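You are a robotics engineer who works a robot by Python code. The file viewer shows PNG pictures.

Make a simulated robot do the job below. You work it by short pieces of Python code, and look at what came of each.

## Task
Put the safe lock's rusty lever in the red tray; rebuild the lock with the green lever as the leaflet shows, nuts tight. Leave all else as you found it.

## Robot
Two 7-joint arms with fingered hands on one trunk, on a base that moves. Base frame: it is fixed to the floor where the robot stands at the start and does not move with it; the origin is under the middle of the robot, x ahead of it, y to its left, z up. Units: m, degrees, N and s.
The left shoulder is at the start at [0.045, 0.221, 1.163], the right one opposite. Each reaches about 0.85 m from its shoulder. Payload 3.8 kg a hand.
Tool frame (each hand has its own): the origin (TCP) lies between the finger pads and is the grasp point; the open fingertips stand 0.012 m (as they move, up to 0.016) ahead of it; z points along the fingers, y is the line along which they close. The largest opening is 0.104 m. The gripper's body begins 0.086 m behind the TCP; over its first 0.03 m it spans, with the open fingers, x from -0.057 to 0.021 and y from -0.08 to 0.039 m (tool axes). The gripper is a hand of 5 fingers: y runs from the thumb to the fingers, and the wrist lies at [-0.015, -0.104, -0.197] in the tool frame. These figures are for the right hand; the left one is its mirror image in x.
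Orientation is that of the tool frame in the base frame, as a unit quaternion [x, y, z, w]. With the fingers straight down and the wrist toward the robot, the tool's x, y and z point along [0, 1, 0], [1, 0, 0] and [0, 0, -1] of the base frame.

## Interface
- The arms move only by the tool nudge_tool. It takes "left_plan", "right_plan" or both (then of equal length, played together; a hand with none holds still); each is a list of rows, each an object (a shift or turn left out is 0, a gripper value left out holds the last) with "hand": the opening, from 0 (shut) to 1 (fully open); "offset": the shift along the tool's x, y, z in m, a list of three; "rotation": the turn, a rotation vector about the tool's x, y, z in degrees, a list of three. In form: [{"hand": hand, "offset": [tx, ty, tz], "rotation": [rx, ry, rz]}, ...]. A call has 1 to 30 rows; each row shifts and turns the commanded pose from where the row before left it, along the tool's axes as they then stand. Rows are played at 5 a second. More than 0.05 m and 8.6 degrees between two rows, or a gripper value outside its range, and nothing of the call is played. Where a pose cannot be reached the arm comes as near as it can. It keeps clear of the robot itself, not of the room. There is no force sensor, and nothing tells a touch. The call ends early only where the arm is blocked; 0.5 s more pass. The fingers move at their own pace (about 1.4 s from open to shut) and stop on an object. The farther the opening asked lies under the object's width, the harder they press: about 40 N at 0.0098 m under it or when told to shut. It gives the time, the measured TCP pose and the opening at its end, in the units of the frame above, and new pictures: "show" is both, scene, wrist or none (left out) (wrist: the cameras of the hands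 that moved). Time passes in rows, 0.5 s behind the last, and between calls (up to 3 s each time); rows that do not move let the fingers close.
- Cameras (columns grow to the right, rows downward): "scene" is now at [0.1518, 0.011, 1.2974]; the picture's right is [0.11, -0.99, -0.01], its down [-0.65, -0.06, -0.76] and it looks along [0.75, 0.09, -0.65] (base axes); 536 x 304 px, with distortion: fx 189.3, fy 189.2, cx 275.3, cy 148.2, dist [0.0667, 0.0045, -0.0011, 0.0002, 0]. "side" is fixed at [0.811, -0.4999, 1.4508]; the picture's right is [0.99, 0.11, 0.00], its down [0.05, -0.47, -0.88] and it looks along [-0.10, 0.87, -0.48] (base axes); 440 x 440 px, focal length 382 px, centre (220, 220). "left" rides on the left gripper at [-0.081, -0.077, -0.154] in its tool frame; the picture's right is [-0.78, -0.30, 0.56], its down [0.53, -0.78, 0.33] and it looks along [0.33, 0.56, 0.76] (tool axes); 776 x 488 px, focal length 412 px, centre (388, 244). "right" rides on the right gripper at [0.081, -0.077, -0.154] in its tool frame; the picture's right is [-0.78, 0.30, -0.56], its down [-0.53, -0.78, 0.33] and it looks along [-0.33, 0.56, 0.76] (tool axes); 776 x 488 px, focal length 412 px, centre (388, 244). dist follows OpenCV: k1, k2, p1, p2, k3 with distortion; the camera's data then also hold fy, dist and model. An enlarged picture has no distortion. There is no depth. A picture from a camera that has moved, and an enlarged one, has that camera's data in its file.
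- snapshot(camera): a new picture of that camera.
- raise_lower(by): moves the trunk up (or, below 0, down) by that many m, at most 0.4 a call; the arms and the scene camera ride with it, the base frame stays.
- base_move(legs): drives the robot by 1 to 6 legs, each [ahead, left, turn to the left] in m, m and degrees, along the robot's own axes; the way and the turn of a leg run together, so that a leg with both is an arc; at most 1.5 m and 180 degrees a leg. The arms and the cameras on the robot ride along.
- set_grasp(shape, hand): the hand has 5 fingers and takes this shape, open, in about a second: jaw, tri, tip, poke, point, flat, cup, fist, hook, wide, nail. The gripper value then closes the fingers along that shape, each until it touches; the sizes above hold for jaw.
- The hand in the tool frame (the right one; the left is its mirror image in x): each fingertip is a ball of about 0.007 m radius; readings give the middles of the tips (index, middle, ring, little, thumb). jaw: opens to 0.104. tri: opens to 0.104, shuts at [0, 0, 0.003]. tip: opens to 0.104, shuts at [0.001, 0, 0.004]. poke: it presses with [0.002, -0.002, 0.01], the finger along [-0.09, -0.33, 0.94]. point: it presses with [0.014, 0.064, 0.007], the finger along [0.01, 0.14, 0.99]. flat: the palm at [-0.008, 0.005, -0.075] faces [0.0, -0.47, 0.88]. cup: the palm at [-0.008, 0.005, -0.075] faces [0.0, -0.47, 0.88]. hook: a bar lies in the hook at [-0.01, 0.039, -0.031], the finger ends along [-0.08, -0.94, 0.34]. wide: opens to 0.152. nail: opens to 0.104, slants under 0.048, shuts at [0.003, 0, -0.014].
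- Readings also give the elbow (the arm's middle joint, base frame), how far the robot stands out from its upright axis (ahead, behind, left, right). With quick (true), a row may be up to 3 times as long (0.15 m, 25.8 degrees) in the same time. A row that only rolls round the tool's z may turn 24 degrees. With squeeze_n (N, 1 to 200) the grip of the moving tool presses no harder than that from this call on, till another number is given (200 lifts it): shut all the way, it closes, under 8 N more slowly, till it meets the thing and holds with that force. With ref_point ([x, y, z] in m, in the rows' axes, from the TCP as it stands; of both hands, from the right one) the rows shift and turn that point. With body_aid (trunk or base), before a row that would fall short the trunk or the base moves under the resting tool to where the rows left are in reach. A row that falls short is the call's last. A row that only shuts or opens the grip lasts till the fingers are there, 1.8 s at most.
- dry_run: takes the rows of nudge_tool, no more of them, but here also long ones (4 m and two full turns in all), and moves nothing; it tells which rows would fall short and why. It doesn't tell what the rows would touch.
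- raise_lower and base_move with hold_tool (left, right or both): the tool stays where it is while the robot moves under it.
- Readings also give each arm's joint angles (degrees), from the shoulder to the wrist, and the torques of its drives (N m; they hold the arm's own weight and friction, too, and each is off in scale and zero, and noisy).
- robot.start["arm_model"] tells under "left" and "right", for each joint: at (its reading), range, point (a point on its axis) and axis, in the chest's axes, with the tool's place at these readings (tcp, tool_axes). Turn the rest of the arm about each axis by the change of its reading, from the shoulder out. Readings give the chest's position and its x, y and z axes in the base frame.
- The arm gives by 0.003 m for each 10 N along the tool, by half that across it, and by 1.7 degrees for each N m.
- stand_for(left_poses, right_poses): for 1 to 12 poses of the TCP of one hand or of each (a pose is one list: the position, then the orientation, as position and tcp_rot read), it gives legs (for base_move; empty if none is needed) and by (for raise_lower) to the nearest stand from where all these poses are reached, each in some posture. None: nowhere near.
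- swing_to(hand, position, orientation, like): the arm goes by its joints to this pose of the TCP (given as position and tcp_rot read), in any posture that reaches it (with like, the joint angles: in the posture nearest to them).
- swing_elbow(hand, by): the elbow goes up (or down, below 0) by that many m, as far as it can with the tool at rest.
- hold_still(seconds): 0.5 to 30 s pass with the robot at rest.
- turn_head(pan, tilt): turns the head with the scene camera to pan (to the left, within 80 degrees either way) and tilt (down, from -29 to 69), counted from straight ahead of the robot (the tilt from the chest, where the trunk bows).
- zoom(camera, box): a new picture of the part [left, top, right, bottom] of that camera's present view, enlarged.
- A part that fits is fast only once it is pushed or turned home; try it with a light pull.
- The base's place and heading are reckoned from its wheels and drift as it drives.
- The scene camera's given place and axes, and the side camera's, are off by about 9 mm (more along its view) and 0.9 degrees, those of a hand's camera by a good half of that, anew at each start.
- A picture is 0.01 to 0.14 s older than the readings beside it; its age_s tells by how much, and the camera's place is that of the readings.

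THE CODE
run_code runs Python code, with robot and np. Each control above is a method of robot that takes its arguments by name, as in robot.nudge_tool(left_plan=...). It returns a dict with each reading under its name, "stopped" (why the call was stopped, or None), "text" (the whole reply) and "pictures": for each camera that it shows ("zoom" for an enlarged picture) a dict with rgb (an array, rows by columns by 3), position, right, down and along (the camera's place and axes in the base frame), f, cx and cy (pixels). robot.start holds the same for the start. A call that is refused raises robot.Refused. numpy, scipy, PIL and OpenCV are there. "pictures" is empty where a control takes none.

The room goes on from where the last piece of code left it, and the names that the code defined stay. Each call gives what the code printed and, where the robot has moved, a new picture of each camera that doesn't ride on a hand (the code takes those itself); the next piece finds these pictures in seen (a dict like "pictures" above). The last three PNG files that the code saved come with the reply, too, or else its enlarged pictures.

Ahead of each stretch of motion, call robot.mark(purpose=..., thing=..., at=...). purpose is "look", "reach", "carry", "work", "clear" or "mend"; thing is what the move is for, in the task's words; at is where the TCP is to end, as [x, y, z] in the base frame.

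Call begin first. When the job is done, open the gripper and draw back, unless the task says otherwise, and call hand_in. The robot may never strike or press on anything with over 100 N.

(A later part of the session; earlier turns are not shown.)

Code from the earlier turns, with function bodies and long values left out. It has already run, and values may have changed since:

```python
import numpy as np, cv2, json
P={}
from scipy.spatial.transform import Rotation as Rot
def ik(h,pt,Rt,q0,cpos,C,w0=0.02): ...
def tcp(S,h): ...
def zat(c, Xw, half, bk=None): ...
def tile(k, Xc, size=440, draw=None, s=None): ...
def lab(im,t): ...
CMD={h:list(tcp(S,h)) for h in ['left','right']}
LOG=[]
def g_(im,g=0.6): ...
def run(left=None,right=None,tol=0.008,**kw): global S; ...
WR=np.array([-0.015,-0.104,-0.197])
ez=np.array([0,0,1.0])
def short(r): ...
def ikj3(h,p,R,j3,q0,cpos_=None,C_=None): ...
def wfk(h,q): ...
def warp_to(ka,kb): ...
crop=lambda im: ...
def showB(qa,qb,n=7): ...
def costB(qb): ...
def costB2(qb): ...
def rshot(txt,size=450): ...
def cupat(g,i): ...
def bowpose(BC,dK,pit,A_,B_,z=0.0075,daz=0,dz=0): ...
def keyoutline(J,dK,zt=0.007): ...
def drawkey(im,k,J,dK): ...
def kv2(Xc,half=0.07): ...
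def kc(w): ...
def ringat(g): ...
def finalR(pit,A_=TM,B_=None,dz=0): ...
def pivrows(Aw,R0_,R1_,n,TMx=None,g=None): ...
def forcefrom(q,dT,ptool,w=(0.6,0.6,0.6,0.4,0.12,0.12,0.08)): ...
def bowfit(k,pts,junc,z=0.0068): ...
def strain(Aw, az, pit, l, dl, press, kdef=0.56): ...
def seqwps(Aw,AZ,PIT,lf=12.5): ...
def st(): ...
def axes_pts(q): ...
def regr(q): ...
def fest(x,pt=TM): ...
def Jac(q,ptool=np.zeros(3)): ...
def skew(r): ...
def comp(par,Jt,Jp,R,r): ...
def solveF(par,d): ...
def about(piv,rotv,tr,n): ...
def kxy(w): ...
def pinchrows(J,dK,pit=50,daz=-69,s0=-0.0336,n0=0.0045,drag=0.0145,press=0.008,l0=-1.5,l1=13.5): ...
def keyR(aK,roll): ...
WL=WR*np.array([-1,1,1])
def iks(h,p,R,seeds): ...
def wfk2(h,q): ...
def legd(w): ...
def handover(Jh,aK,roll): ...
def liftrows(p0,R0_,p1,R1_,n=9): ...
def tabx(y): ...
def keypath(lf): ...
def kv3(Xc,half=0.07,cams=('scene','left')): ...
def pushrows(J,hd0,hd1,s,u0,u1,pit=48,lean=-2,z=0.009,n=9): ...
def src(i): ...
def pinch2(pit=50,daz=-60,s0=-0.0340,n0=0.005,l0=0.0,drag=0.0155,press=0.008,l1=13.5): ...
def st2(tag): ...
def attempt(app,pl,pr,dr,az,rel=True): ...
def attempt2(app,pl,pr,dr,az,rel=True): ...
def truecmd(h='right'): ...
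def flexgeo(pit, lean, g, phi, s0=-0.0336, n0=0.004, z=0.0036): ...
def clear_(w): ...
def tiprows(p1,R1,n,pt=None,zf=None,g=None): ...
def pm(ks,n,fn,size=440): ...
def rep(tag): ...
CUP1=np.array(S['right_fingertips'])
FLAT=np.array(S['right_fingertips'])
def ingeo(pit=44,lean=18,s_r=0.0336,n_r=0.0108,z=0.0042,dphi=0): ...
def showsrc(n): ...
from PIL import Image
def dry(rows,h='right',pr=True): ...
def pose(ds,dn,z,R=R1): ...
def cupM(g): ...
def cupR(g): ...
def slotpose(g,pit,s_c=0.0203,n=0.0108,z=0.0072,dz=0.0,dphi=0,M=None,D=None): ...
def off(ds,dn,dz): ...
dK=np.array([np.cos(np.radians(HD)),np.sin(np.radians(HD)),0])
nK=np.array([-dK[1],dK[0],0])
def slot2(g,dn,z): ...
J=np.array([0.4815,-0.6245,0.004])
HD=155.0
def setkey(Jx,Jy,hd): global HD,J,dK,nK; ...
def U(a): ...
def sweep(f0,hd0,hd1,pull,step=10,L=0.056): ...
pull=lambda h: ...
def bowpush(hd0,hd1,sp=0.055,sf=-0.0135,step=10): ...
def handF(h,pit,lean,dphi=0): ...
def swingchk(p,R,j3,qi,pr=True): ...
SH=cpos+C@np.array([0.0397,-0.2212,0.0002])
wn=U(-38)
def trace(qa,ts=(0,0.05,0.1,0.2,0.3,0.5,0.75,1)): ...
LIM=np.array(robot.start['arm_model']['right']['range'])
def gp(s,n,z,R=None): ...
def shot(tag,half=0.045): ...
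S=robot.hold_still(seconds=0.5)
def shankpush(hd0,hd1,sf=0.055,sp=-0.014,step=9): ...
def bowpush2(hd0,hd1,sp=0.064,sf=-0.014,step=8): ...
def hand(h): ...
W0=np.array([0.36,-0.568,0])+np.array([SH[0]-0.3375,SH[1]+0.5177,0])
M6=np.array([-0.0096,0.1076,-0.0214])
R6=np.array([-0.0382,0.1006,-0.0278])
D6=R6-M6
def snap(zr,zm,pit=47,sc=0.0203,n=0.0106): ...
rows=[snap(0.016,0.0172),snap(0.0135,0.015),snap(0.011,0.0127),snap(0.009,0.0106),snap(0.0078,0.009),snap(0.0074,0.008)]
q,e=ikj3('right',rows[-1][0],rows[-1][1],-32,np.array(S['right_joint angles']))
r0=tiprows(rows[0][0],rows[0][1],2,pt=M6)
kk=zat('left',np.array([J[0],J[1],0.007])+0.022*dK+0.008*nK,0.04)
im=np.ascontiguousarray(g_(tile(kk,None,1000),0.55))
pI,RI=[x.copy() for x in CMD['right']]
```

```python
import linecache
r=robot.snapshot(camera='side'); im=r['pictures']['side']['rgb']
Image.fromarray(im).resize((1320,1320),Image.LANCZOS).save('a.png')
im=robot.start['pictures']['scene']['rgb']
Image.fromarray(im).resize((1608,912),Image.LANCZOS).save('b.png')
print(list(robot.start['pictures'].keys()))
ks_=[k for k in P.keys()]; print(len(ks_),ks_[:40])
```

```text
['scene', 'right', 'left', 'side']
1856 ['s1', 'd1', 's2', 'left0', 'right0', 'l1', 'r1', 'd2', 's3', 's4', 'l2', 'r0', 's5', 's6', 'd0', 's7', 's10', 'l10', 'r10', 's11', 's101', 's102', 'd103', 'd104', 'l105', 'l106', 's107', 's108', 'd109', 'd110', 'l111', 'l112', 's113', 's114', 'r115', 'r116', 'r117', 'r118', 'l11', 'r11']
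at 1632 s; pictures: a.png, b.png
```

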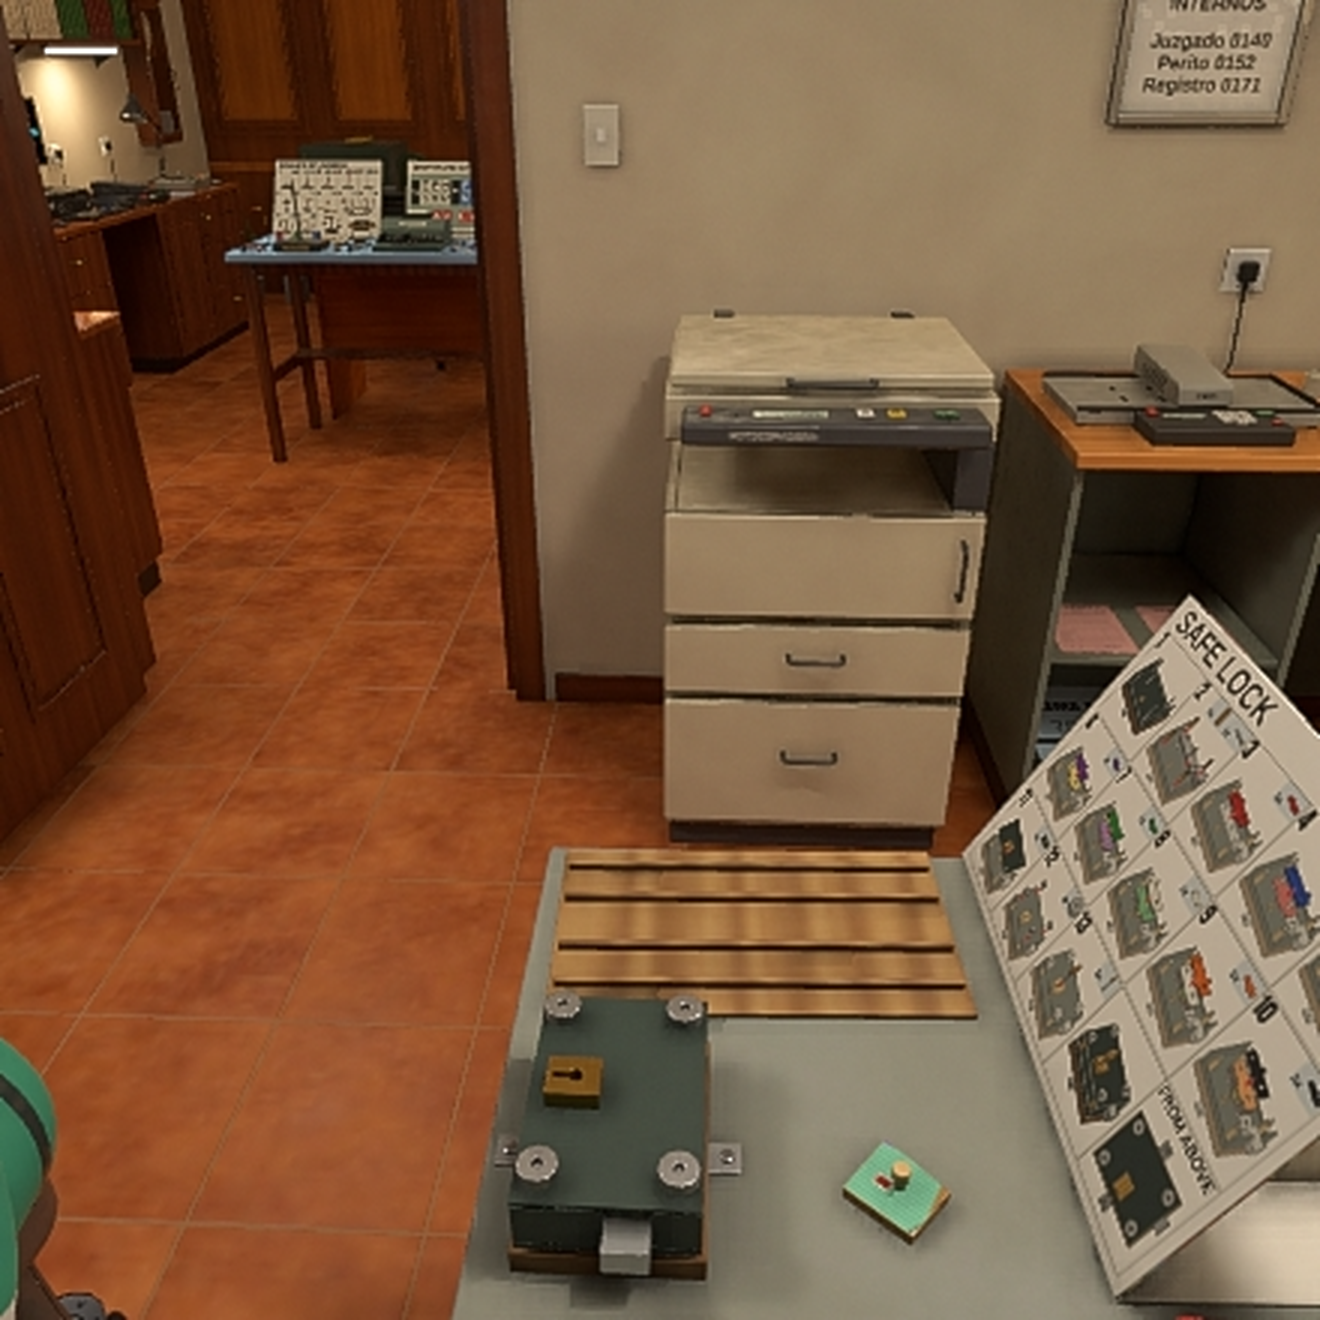

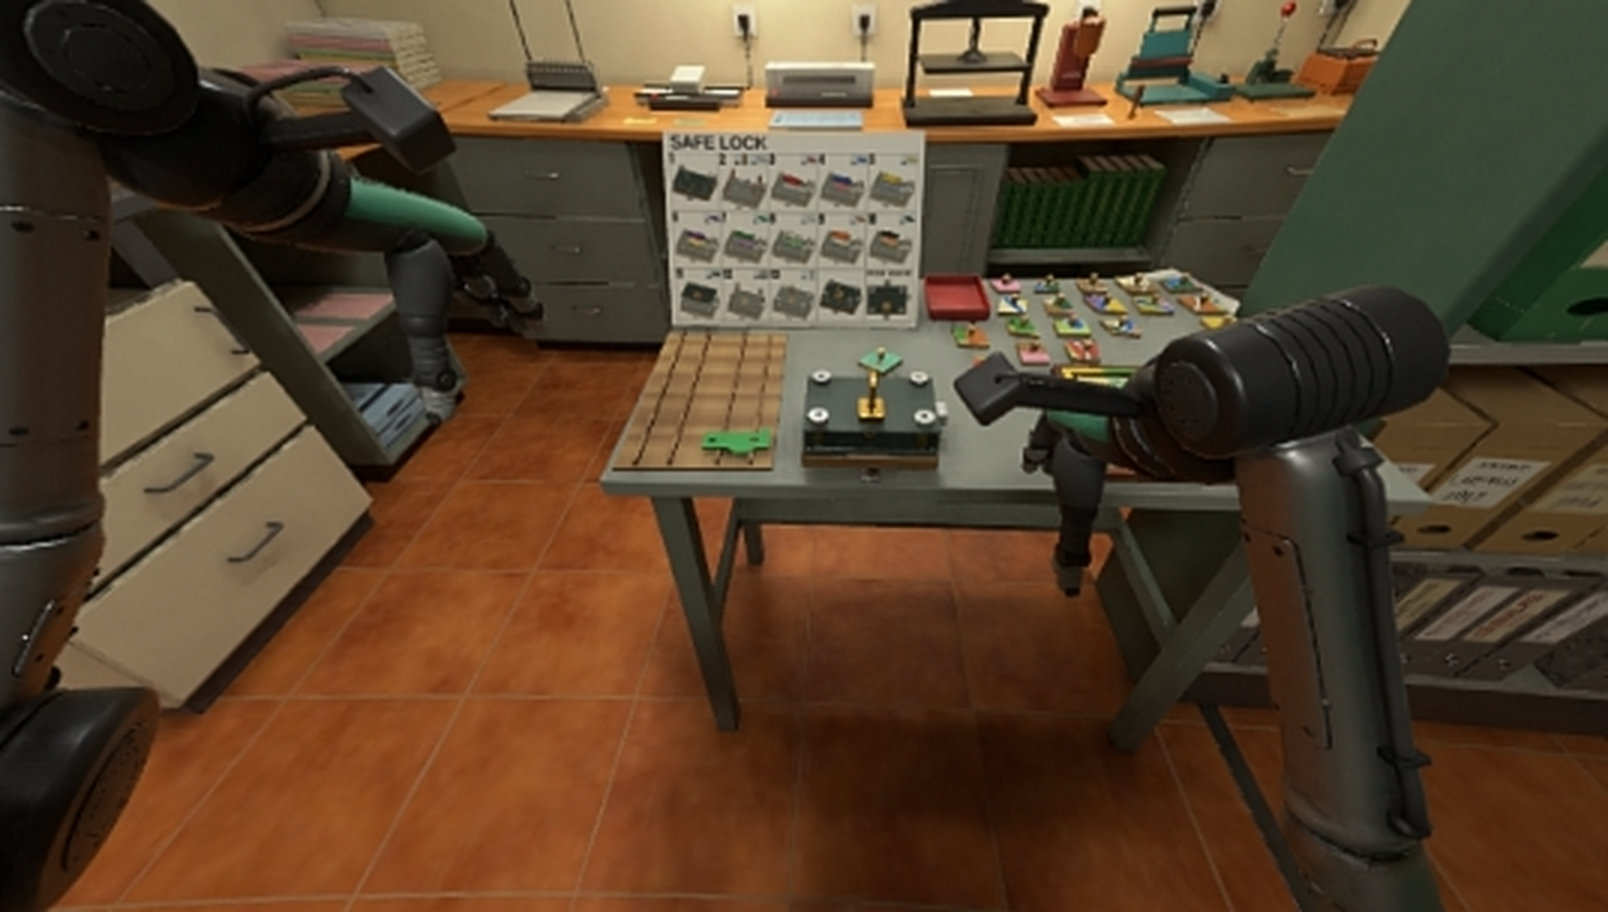

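```python
setkey(*(J-0.0028*nK)[:2],152.6)
ks=kv3(np.array([J[0],J[1],0.004])+0.02*dK,0.06); print(J,HD,ks); st()
```

```text
[ 0.5075 -0.6194  0.004 ] 152.6 ['s1932', 'l1934']
tool mid [-0.0091, 0.109, -0.0237] ring [-0.0394, 0.1014, -0.0284] sp 31.6 | mid (3.9, 16.8, 20.7) ring (35.4, 15.5, 18.7) | lean 19.7 pitch 47.4
at 1632 s; pictures: a.png
```

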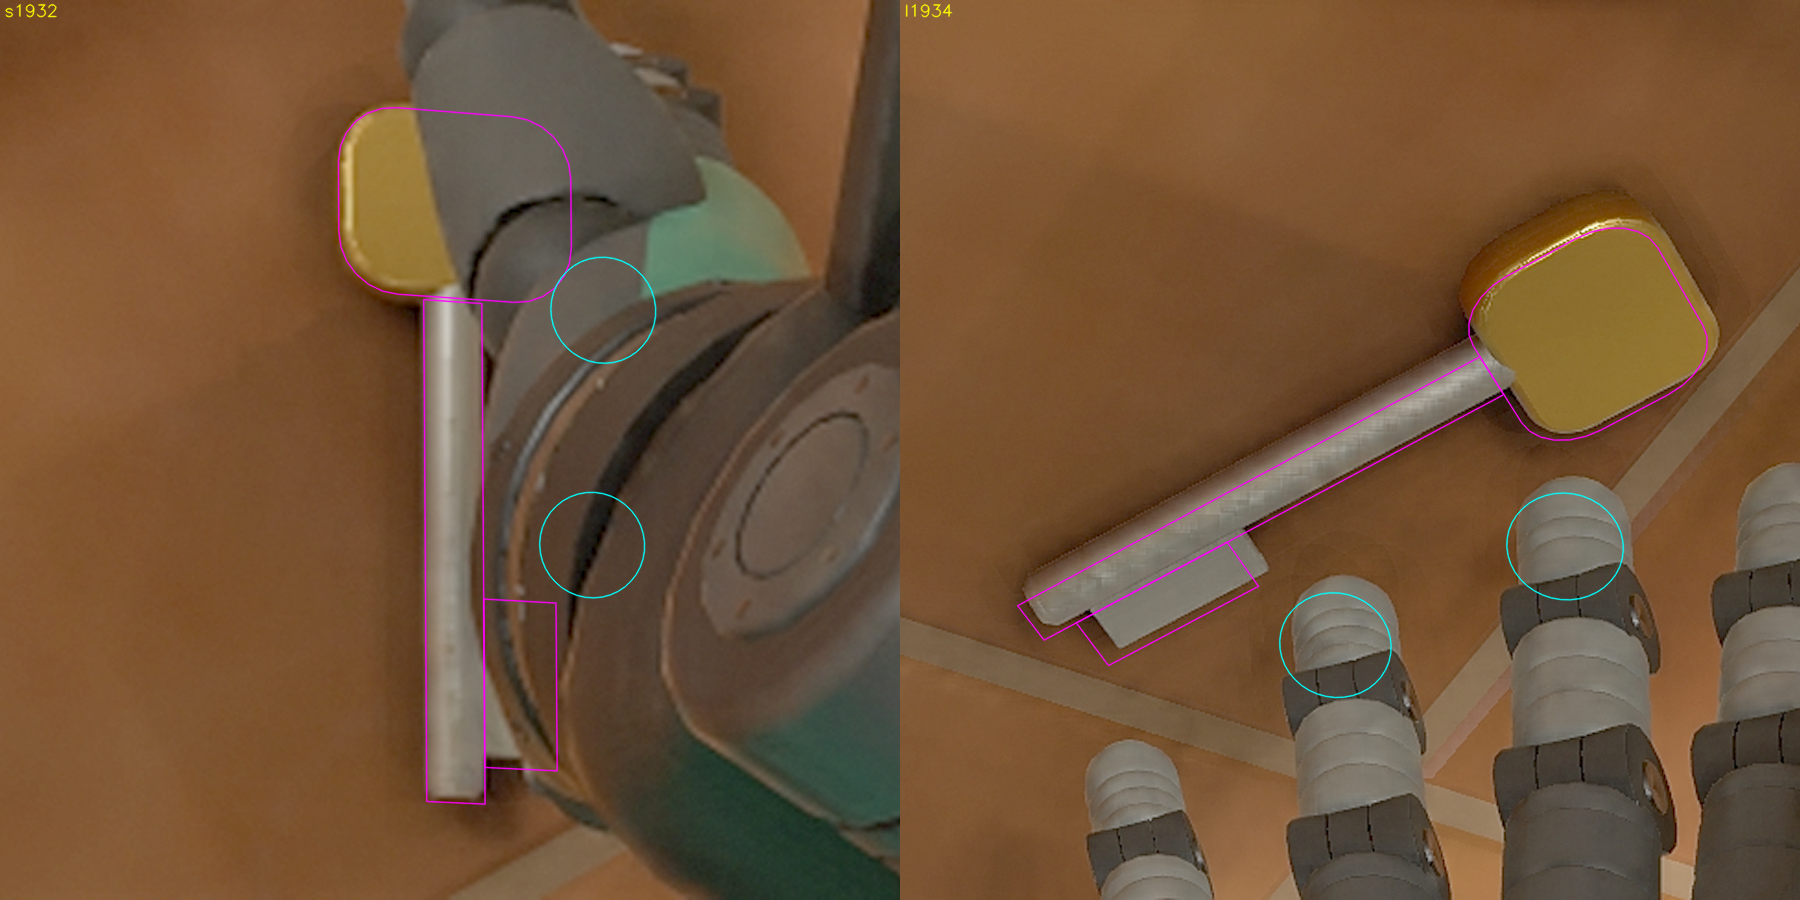

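```python
M6=np.array([-0.0093,0.1092,-0.0237]); R6=np.array([-0.0385,0.101,-0.028]); D6=R6-M6
rows=[snap(0.0165,0.018,n=0.0095),snap(0.0135,0.015,n=0.0085),snap(0.011,0.0127,n=0.008),snap(0.009,0.0106,n=0.008),snap(0.0078,0.009,n=0.008),snap(0.0074,0.008,n=0.008)]
r0=tiprows(rows[0][0],rows[0][1],2,pt=M6)
sh_=short(dry(r0+rows[1:],pr=False)); print(sh_); assert sh_=='OK'
robot.mark(purpose='mend',thing='key',at=[float(a) for a in rows[-1][0]])
run(right=r0+rows[1:]); T=st2('snap'); print(fest(LOG[-1],(M6+R6)/2)[1])
ks=kv3(np.array([J[0],J[1],0.004])+0.02*dK,0.06)
kk=zat('left',np.array([J[0],J[1],0.007])+0.022*dK+0.008*nK,0.04); im=np.ascontiguousarray(g_(tile(kk,None,1000),0.55)); lab(im,kk); Image.fromarray(im.astype(np.uint8)).save('b.png')
```

```text
67.2 19.8 0.6028 44 | 67.2 19.8 0.6058 44 | 67.2 20.2 0.6084 43 | 67.2 20.0 0.6103 43 | 67.2 19.3 0.6111 47 | 67.2 18.1 0.6111 52 | OK
time: 1634.1
left_position: [0.553, -0.3548, 0.2529]
left_tcp_rot: [0.184, 0.824, -0.523, -0.119]
left_gripper_width: 0.047
left_shape: tri
left_fingertips: [[-0.0089, 0.0306, 0.004], [0.0086, 0.0301, 0.0041], [0.0253, -0.007, -0.055], [0.0359, -0.0076, -0.0616], [0.0007, -0.0302, 0.0029]]
left_joint angles: [39.5, 1.6, -43.0, 61.4, 38.2, -66.9, 84.6]
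left_joint torques: [7.59, -2.96, 1.37, 6.18, 0.46, 0.1, 0.19]
left_elbow: [0.3492, -0.0762, 0.5853]
right_position: [0.5421, -0.5249, 0.0583]
right_tcp_rot: [0.917, -0.119, 0.22, -0.31]
right_gripper_width: 0.0598
right_shape: cup
right_fingertips: [[0.0203, 0.0989, -0.0282], [-0.013, 0.1136, -0.0296], [-0.0395, 0.1046, -0.0352], [-0.0649, 0.0777, -0.0399], [0.054, 0.0412, -0.0339]]
right_joint angles: [31.1, 5.4, -9.6, 16.8, 71.2, 3.6, 57.7]
right_joint torques: [3.5, 3.09, 0.99, 2.99, -0.07, -0.6, 0.09]
right_elbow: [0.3745, -0.5318, 0.5841]
right joints allow a turn about the tool's z of: [0.0, 0.0]
trunk travel left (down, up): [-0.001, 0.456]
robot x, y, heading: [0.1596, -0.3128, 7.6]
stands out: [0.501, 0.382, 0.358, 0.368]
chest position: [0.2762, -0.2972, 0.8927]
chest axes: [[0.8538, 0.1104, -0.5088], [-0.1293, 0.9916, -0.0017], [0.5043, 0.0672, 0.8609]]
head pan, tilt: [-40.1, 61.9]
stopped in row 7 (right hand): the arm was blocked; the commanded pose is now the measured one
right t=1634.1 cmd=[ 0.5249 -0.5353  0.0714] err_mm=[ 17.2  10.4 -13.1] err_deg=[-5.55  1.07 -1.14] w=0.0598 q=[31.1, 5.4, -9.6, 16.8, 71.2, 3.6, 57.7] tq=[3.5, 3.09, 0.99, 2.99, -0.07, -0.6, 0.09] stopped=stopped in row 7 (right hand): the arm was blocked; the commanded pose is now the measured one
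Traceback (most recent call last):
  File "code613", line 6, in <module>
    run(right=r0+rows[1:]); T=st2('snap'); print(fest(LOG[-1],(M6+R6)/2)[1])
    ~~~^^^^^^^^^^^^^^^^^^^
  File "code163", line 10, in run
    _run0(**{h:pl[h][i:i+sz] for h in pl},**kw)
    ~~~~~^^^^^^^^^^^^^^^^^^^^^^^^^^^^^^^^^^^^^^
  File "code38", line 18, in run
    raise RuntimeError('stopped: '+str(S['stopped']))
RuntimeError: stopped: stopped in row 7 (right hand): the arm was blocked; the commanded pose is now the measured one
at 1634 s; pictures: scene, side
```

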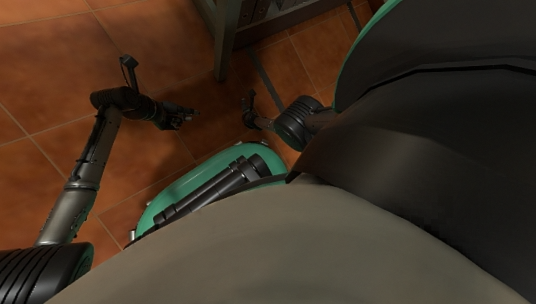

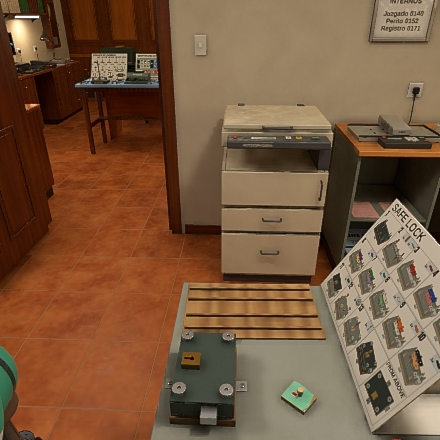

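```python
T=st2('blocked'); print(fest(LOG[-1],(M6+R6)/2))
pc,Rc=truecmd(); p,R=tcp(S,'right'); print(pc,p,np.round((pc-p)*1000,1),np.round(np.degrees(Rot.from_matrix(Rc@R.T).as_rotvec()),2))
ks=kv3(np.array([J[0],J[1],0.004])+0.02*dK,0.07)
kk=zat('left',np.array([J[0],J[1],0.007])+0.022*dK+0.0*nK,0.05); im=np.ascontiguousarray(g_(tile(kk,None,1000),0.55)); lab(im,kk); Image.fromarray(im.astype(np.uint8)).save('b.png')
```

```text
blocked tool mid [-0.013, 0.1136, -0.0296] ring [-0.0395, 0.1046, -0.0352] sp 28.5 | mid (-2.0, 4.3, 4.5) ring (26.6, 3.8, 5.3) | lean 19.3 pitch 41.1
(array([ 1.3,  0.8, -0.6,  1. ,  0.2, -1.1,  0. ]), array([-8.7,  4.4, 35.9]), array([  2.5, -25.1, -27.4]), array([-0.52,  0.25, -0.63,  0.38,  0.1 , -0.04, -0.1 ]))
[ 0.5211 -0.5353  0.0612] [ 0.5421 -0.5249  0.0583] [-21.  -10.4   2.9] [ 2.53 -0.11  0.96]
at 1634 s; pictures: scene, side, a.png, b.png
```

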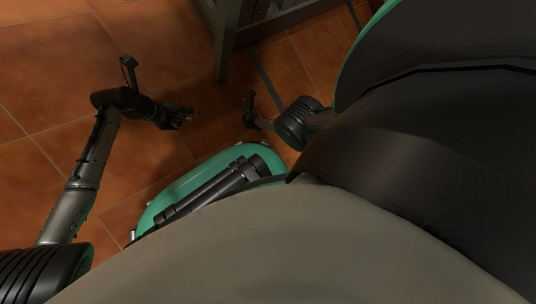

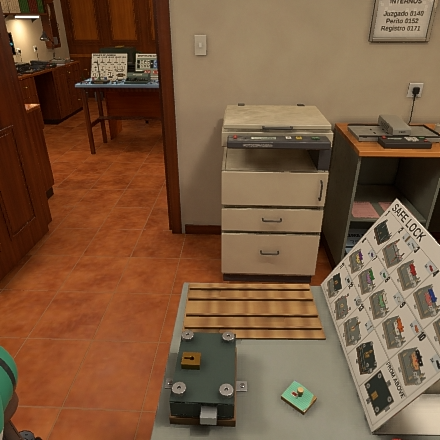

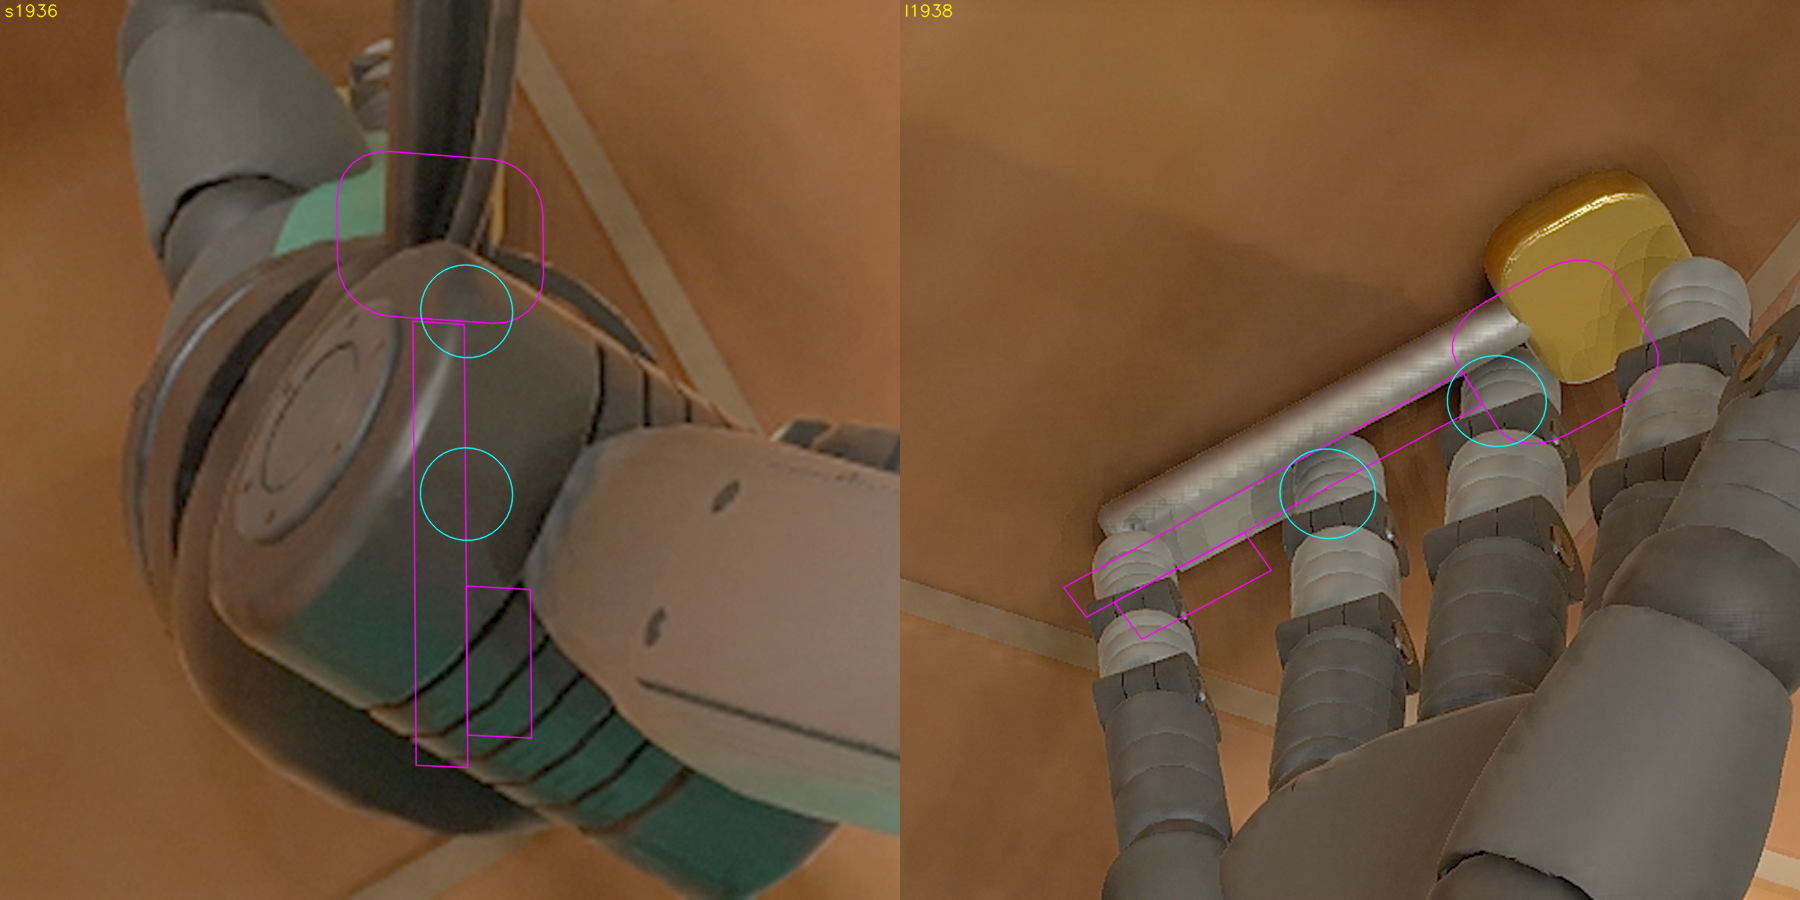

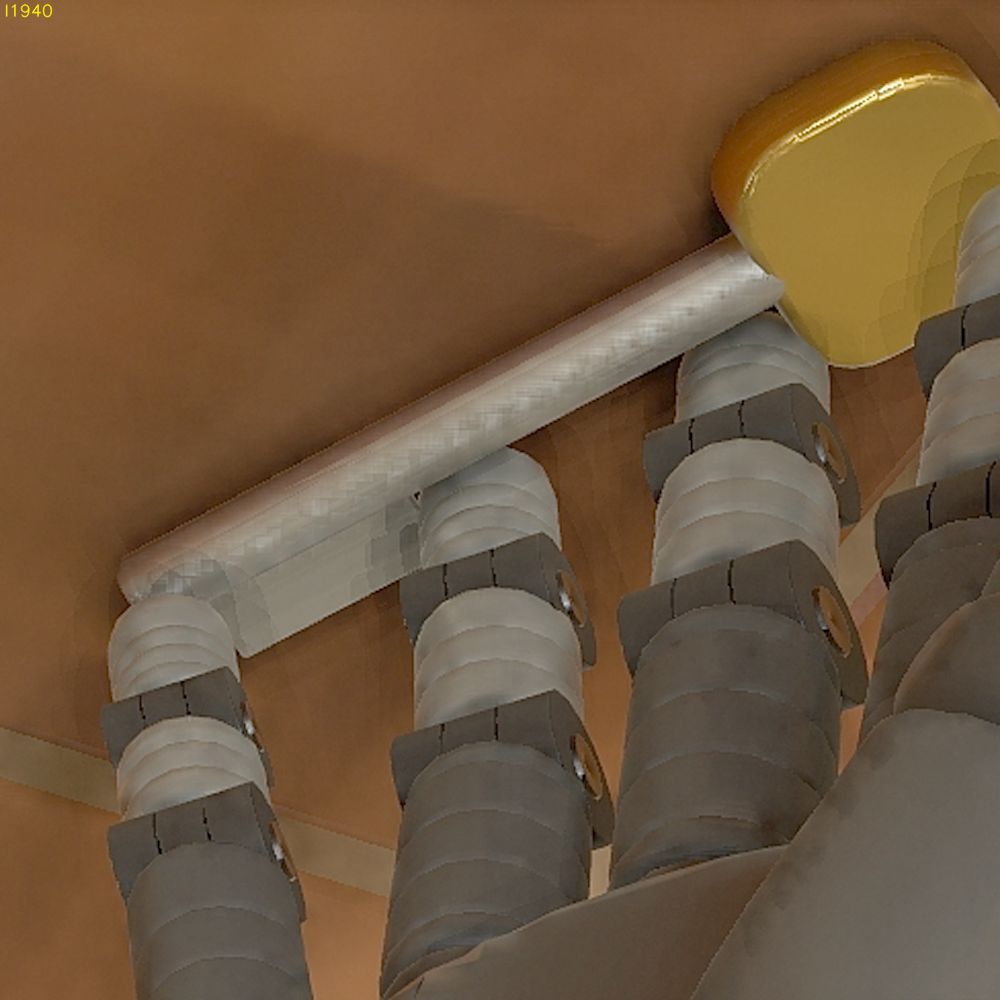

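```python
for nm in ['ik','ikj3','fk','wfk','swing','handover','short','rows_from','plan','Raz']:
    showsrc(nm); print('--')
print(LIM); print('WR',WR,'WL',WL,'SH',SH,'W0',W0,'wn',wn)
for g in (1,0.7,0.5,0.35,0.2): print(g,cupM(g),cupR(g))
print('FLAT',FLAT,'CUP1',CUP1)
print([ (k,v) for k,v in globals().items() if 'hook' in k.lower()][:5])
print('time',S['time'])
```

```text
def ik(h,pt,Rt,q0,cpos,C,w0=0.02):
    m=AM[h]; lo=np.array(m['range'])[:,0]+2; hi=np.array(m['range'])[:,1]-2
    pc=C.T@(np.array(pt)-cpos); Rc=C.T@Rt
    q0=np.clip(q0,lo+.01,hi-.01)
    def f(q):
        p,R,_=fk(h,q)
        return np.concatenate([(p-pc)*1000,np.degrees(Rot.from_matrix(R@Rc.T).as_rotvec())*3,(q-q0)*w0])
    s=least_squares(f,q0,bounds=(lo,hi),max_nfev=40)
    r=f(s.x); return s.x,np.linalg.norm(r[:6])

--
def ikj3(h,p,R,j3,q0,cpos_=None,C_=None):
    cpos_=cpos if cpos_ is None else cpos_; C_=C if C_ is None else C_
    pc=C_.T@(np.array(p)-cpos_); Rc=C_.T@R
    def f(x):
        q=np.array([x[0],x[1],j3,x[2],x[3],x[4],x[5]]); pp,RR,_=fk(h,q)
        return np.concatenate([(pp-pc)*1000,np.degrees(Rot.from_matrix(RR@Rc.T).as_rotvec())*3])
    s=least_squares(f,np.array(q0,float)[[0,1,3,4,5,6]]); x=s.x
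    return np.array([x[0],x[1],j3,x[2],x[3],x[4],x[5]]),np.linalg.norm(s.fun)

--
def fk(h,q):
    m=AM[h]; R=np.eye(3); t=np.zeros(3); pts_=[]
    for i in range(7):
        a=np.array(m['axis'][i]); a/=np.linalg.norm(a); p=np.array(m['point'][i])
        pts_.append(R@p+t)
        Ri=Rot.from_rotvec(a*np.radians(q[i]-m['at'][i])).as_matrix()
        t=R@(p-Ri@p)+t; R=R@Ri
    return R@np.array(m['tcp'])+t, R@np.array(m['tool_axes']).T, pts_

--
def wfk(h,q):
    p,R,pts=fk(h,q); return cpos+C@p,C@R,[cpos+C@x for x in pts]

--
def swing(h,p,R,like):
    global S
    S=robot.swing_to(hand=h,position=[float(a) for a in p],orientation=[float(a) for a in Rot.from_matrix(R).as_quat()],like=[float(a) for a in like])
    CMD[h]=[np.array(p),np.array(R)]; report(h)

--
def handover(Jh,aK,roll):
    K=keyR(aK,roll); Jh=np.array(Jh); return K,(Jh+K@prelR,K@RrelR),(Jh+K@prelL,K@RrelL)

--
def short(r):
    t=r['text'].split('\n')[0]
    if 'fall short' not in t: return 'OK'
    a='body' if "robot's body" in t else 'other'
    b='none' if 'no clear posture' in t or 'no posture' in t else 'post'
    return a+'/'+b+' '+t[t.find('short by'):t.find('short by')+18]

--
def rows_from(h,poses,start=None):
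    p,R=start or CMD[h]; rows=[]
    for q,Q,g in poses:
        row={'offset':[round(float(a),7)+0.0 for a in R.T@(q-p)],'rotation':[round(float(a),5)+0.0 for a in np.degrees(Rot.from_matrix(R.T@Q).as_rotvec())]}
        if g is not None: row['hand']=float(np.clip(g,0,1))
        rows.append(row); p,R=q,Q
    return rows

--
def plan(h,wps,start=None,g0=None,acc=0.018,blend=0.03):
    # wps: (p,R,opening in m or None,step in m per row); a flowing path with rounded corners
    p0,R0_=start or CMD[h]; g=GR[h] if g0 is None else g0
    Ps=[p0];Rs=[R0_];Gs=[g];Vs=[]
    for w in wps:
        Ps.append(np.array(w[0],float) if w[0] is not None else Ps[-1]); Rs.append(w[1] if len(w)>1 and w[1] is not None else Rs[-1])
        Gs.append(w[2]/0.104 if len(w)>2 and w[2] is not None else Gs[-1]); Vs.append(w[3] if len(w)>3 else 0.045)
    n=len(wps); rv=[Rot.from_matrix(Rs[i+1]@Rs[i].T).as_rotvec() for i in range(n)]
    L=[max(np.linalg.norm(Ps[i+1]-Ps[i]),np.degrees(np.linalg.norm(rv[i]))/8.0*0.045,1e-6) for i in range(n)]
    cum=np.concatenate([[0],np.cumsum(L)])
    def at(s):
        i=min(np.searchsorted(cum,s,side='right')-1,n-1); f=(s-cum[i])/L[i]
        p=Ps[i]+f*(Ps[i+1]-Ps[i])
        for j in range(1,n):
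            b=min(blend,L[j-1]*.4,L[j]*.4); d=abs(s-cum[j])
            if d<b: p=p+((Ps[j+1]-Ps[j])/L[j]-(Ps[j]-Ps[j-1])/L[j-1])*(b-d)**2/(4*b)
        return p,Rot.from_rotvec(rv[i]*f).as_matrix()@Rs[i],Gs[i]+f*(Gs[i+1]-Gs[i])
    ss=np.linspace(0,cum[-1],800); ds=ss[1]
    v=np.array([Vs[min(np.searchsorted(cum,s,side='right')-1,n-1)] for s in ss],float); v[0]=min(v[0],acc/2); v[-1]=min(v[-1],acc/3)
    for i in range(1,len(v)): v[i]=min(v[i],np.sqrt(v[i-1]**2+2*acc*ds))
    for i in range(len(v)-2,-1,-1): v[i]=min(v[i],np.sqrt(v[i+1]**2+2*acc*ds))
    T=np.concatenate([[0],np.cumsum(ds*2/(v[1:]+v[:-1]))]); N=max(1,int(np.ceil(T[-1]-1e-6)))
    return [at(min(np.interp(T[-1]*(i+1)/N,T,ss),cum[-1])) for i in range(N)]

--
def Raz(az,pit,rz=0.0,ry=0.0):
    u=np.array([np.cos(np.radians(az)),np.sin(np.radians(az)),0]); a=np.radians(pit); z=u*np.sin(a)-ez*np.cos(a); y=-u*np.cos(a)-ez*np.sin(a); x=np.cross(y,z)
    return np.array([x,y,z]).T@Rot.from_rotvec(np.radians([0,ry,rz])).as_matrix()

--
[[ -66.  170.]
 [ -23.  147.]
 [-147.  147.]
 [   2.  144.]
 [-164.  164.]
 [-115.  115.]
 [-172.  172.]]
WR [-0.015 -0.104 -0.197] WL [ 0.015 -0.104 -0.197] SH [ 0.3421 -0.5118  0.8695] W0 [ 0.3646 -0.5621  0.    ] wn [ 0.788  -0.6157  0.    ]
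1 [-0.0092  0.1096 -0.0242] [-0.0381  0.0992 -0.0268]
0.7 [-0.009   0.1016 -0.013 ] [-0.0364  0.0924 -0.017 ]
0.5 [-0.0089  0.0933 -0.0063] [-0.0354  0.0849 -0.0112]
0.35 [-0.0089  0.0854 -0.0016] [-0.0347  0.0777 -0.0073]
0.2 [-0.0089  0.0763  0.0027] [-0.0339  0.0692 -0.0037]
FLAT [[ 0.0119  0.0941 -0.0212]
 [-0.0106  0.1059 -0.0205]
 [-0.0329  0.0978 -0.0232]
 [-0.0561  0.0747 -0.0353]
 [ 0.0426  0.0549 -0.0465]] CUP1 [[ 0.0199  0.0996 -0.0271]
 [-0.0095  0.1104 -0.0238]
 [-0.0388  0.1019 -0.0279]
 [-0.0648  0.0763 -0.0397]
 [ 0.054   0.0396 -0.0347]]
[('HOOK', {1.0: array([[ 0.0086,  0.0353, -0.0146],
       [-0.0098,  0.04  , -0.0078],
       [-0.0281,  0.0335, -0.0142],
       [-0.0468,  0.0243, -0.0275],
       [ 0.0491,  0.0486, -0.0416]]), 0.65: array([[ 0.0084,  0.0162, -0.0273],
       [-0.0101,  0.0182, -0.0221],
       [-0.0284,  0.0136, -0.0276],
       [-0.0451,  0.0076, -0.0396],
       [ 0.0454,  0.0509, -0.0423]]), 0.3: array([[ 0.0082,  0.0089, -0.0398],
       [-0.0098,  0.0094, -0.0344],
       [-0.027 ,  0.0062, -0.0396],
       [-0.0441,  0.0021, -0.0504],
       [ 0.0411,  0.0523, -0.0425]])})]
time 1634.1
at 1634 s; pictures: none, as the robot has not moved
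```

```python
qR=np.array(S['right_joint angles']); qL=np.array(S['left_joint angles'])
cpos=np.array(S['chest position']); C=np.array(S['chest axes']).T
p,R,pts=wfk('right',qR); print(p,np.round(pts,3))
pl,Rl_,ptl=wfk('left',qL); print(pl,np.round(ptl,3))
def axes(h,q):
    out=[]; p0,R0,_=wfk(h,q)
    for i in range(7):
        d=np.array(q,float); d[i]+=0.01; p1,R1,_=wfk(h,d); v=Rot.from_matrix(R1@R0.T).as_rotvec(); out.append(v/np.linalg.norm(v))
    return np.array(out)
print(np.round(axes('right',qR),2)); print('dK',dK)
r=robot.snapshot(camera='scene'); k=r['pictures']['scene']; P['sX']=k if not isinstance(P[list(P)[0]],dict) or True else k
im=cv2.resize(k['rgb'],None,fx=3,fy=3,interpolation=cv2.INTER_CUBIC); Image.fromarray(g_(im,0.6).astype(np.uint8)).save('a.png')
r=robot.snapshot(camera='left'); k=r['pictures']['left']
im=cv2.resize(k['rgb'],None,fx=2,fy=2,interpolation=cv2.INTER_CUBIC); Image.fromarray(g_(im,0.6).astype(np.uint8)).save('b.png')
```

```text
[ 0.5426 -0.5264  0.0607] [[ 0.33  -0.444  0.873]
 [ 0.339 -0.512  0.873]
 [ 0.341 -0.52   0.786]
 [ 0.373 -0.531  0.582]
 [ 0.378 -0.54   0.474]
 [ 0.444 -0.542  0.261]
 [ 0.462 -0.545  0.209]]
[ 0.5539 -0.3562  0.2543] [[ 0.291 -0.142  0.872]
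 [ 0.282 -0.074  0.872]
 [ 0.295 -0.07   0.786]
 [ 0.35  -0.077  0.587]
 [ 0.424 -0.119  0.519]
 [ 0.598 -0.228  0.432]
 [ 0.587 -0.252  0.384]]
[[ 0.13 -0.99  0.  ]
 [-0.99 -0.13 -0.01]
 [ 0.02 -0.09 -1.  ]
 [ 0.29 -0.95  0.1 ]
 [ 0.3  -0.01 -0.95]
 [-0.77 -0.6  -0.24]
 [ 0.33 -0.06 -0.94]]
dK [-0.8878  0.4602  0.    ]
at 1634 s; pictures: a.png, b.png
```

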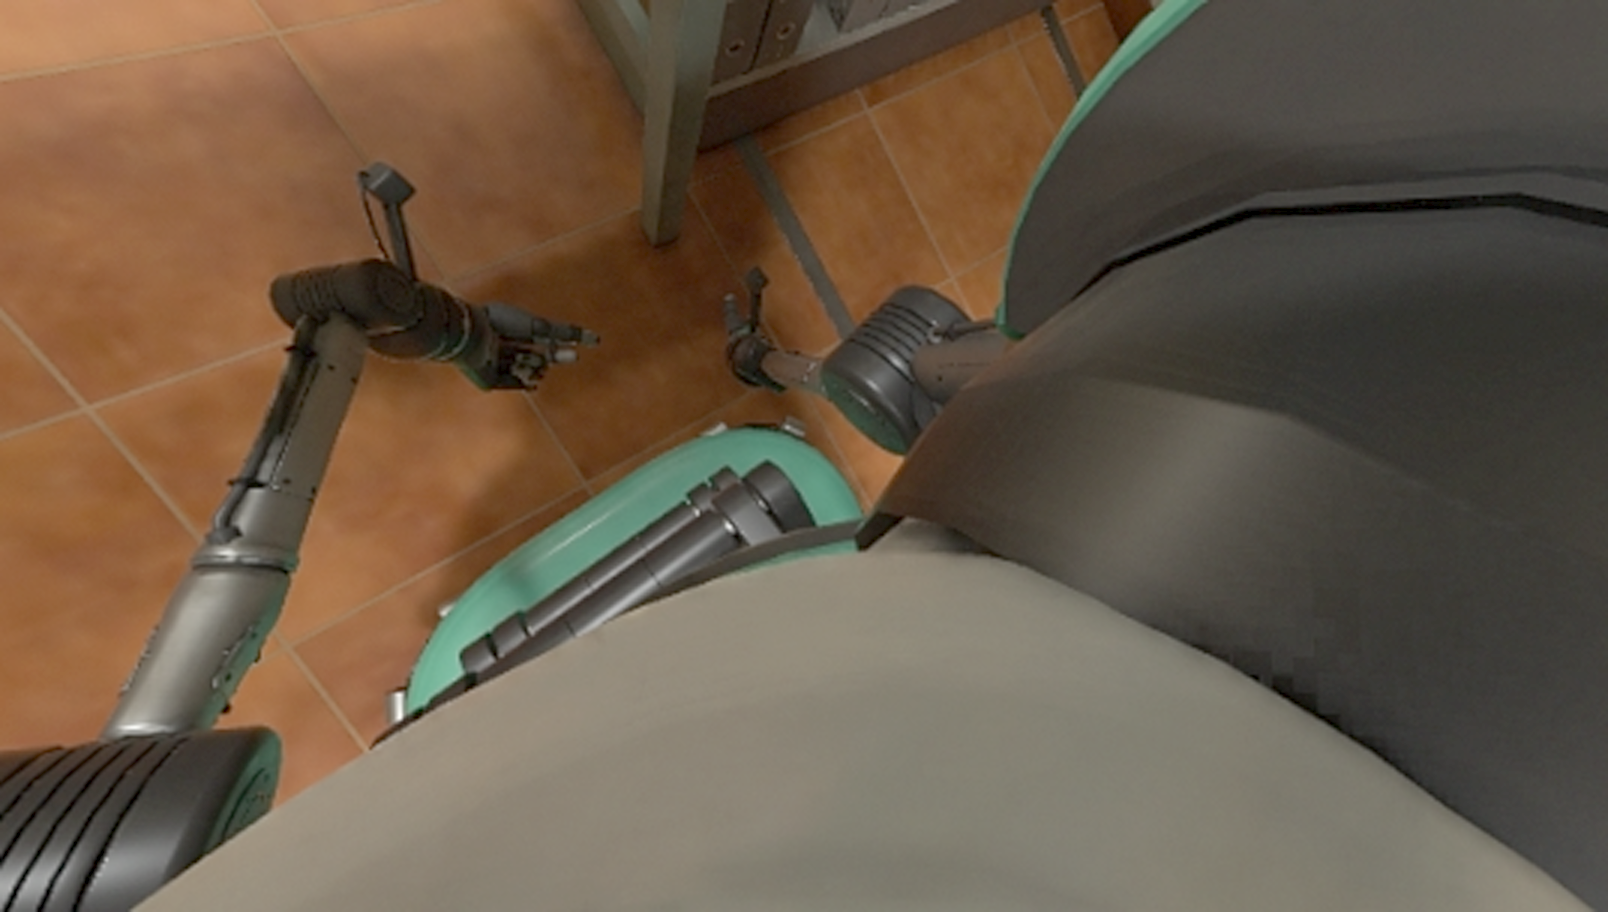

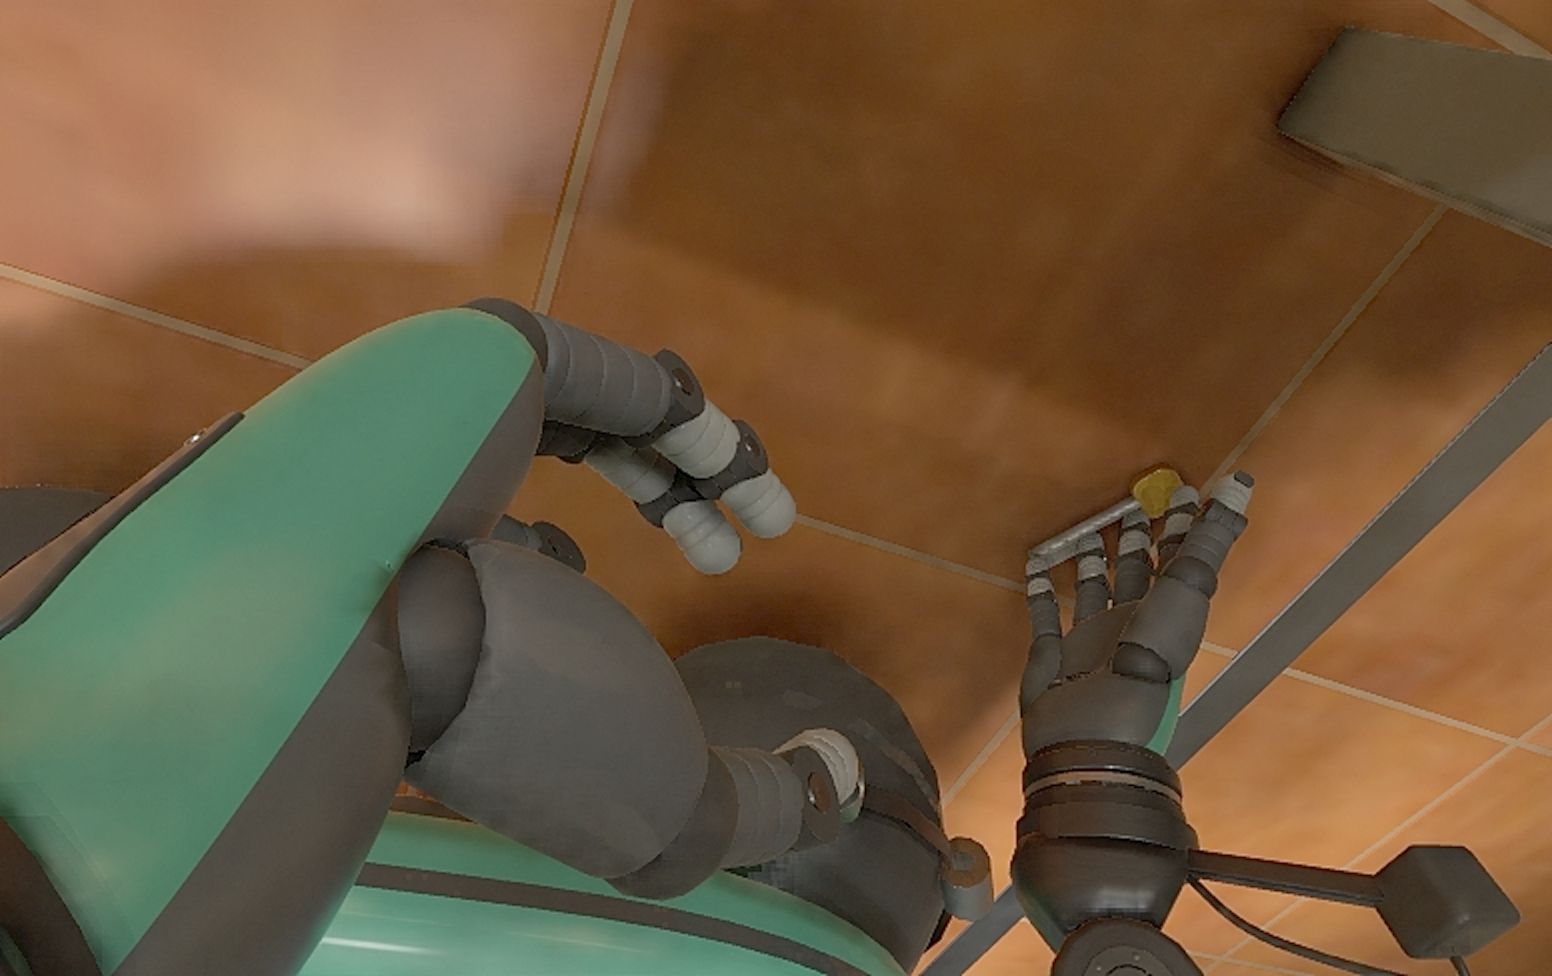

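```python
pL,RL=tcp(S,'left'); print('left palm normal',np.round(RL@np.array([0,-0.47,0.88]),2),'dir',np.round(RL@np.array([0,0.88,0.47]),2),'x',np.round(RL[:,0],2))
def Rpalm(hd,slope):
    d=U(hd)*np.cos(np.radians(slope))-ez*np.sin(np.radians(slope)); nrm=U(hd)*np.sin(np.radians(slope))+ez*np.cos(np.radians(slope))
    a=np.array([0,0.882,0.471]); b=np.array([0,-0.471,0.882]); T=np.array([np.cross(a,b),a,b]).T; Wm=np.array([np.cross(d,nrm),d,nrm]).T
    M=Wm@np.linalg.inv(T); Uu,_,Vt=np.linalg.svd(M); return Uu@Vt
PALM=np.array([0.010,0.005,-0.075]); SL=ptl[1]-np.array([0,0,0.003])
for hd in (-90,-105,-117):
  for sl in (25,35,45):
    for c in ([0.56,-0.44,0.34],[0.56,-0.40,0.30],[0.55,-0.46,0.32],[0.56,-0.36,0.28]):
        R=Rpalm(hd,sl); p=np.array(c)-R@PALM; w=p+R@WL; d=np.linalg.norm(w-SL)
        if d<0.605:
            q,e=ik('left',p,R,qL,cpos,C); print(hd,sl,c,np.round(w,3),round(d,3),np.round(q),round(e,1))
```

```text
left palm normal [-0.43 -0.9   0.05] dir [-0.03 -0.05 -1.  ] x [-0.9   0.43  0.  ]
-90 35 [0.56, -0.44, 0.34] [ 0.555 -0.282  0.382] 0.596 [ 34. -17. -21.  43.  79. -63.  54.] 0.0
-90 45 [0.56, -0.44, 0.34] [ 0.555 -0.292  0.409] 0.578 [ 30. -15. -27.  54.  68. -57.  68.] 0.0
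-90 45 [0.56, -0.4, 0.3] [ 0.555 -0.252  0.369] 0.597 [ 34. -14. -20.  42.  72. -60.  57.] 0.0
-90 45 [0.55, -0.46, 0.32] [ 0.545 -0.312  0.389] 0.597 [ 34. -18. -28.  43.  73. -53.  61.] 0.0
-90 45 [0.56, -0.36, 0.28] [ 0.555 -0.212  0.349] 0.604 [ 36. -12. -16.  38.  73. -63.  51.] 0.0
-105 45 [0.56, -0.44, 0.34] [ 0.594 -0.295  0.409] 0.599 [ 40. -17. -28.  42.  68. -68.  63.] 0.0
at 1634 s; pictures: none, as the robot has not moved
```

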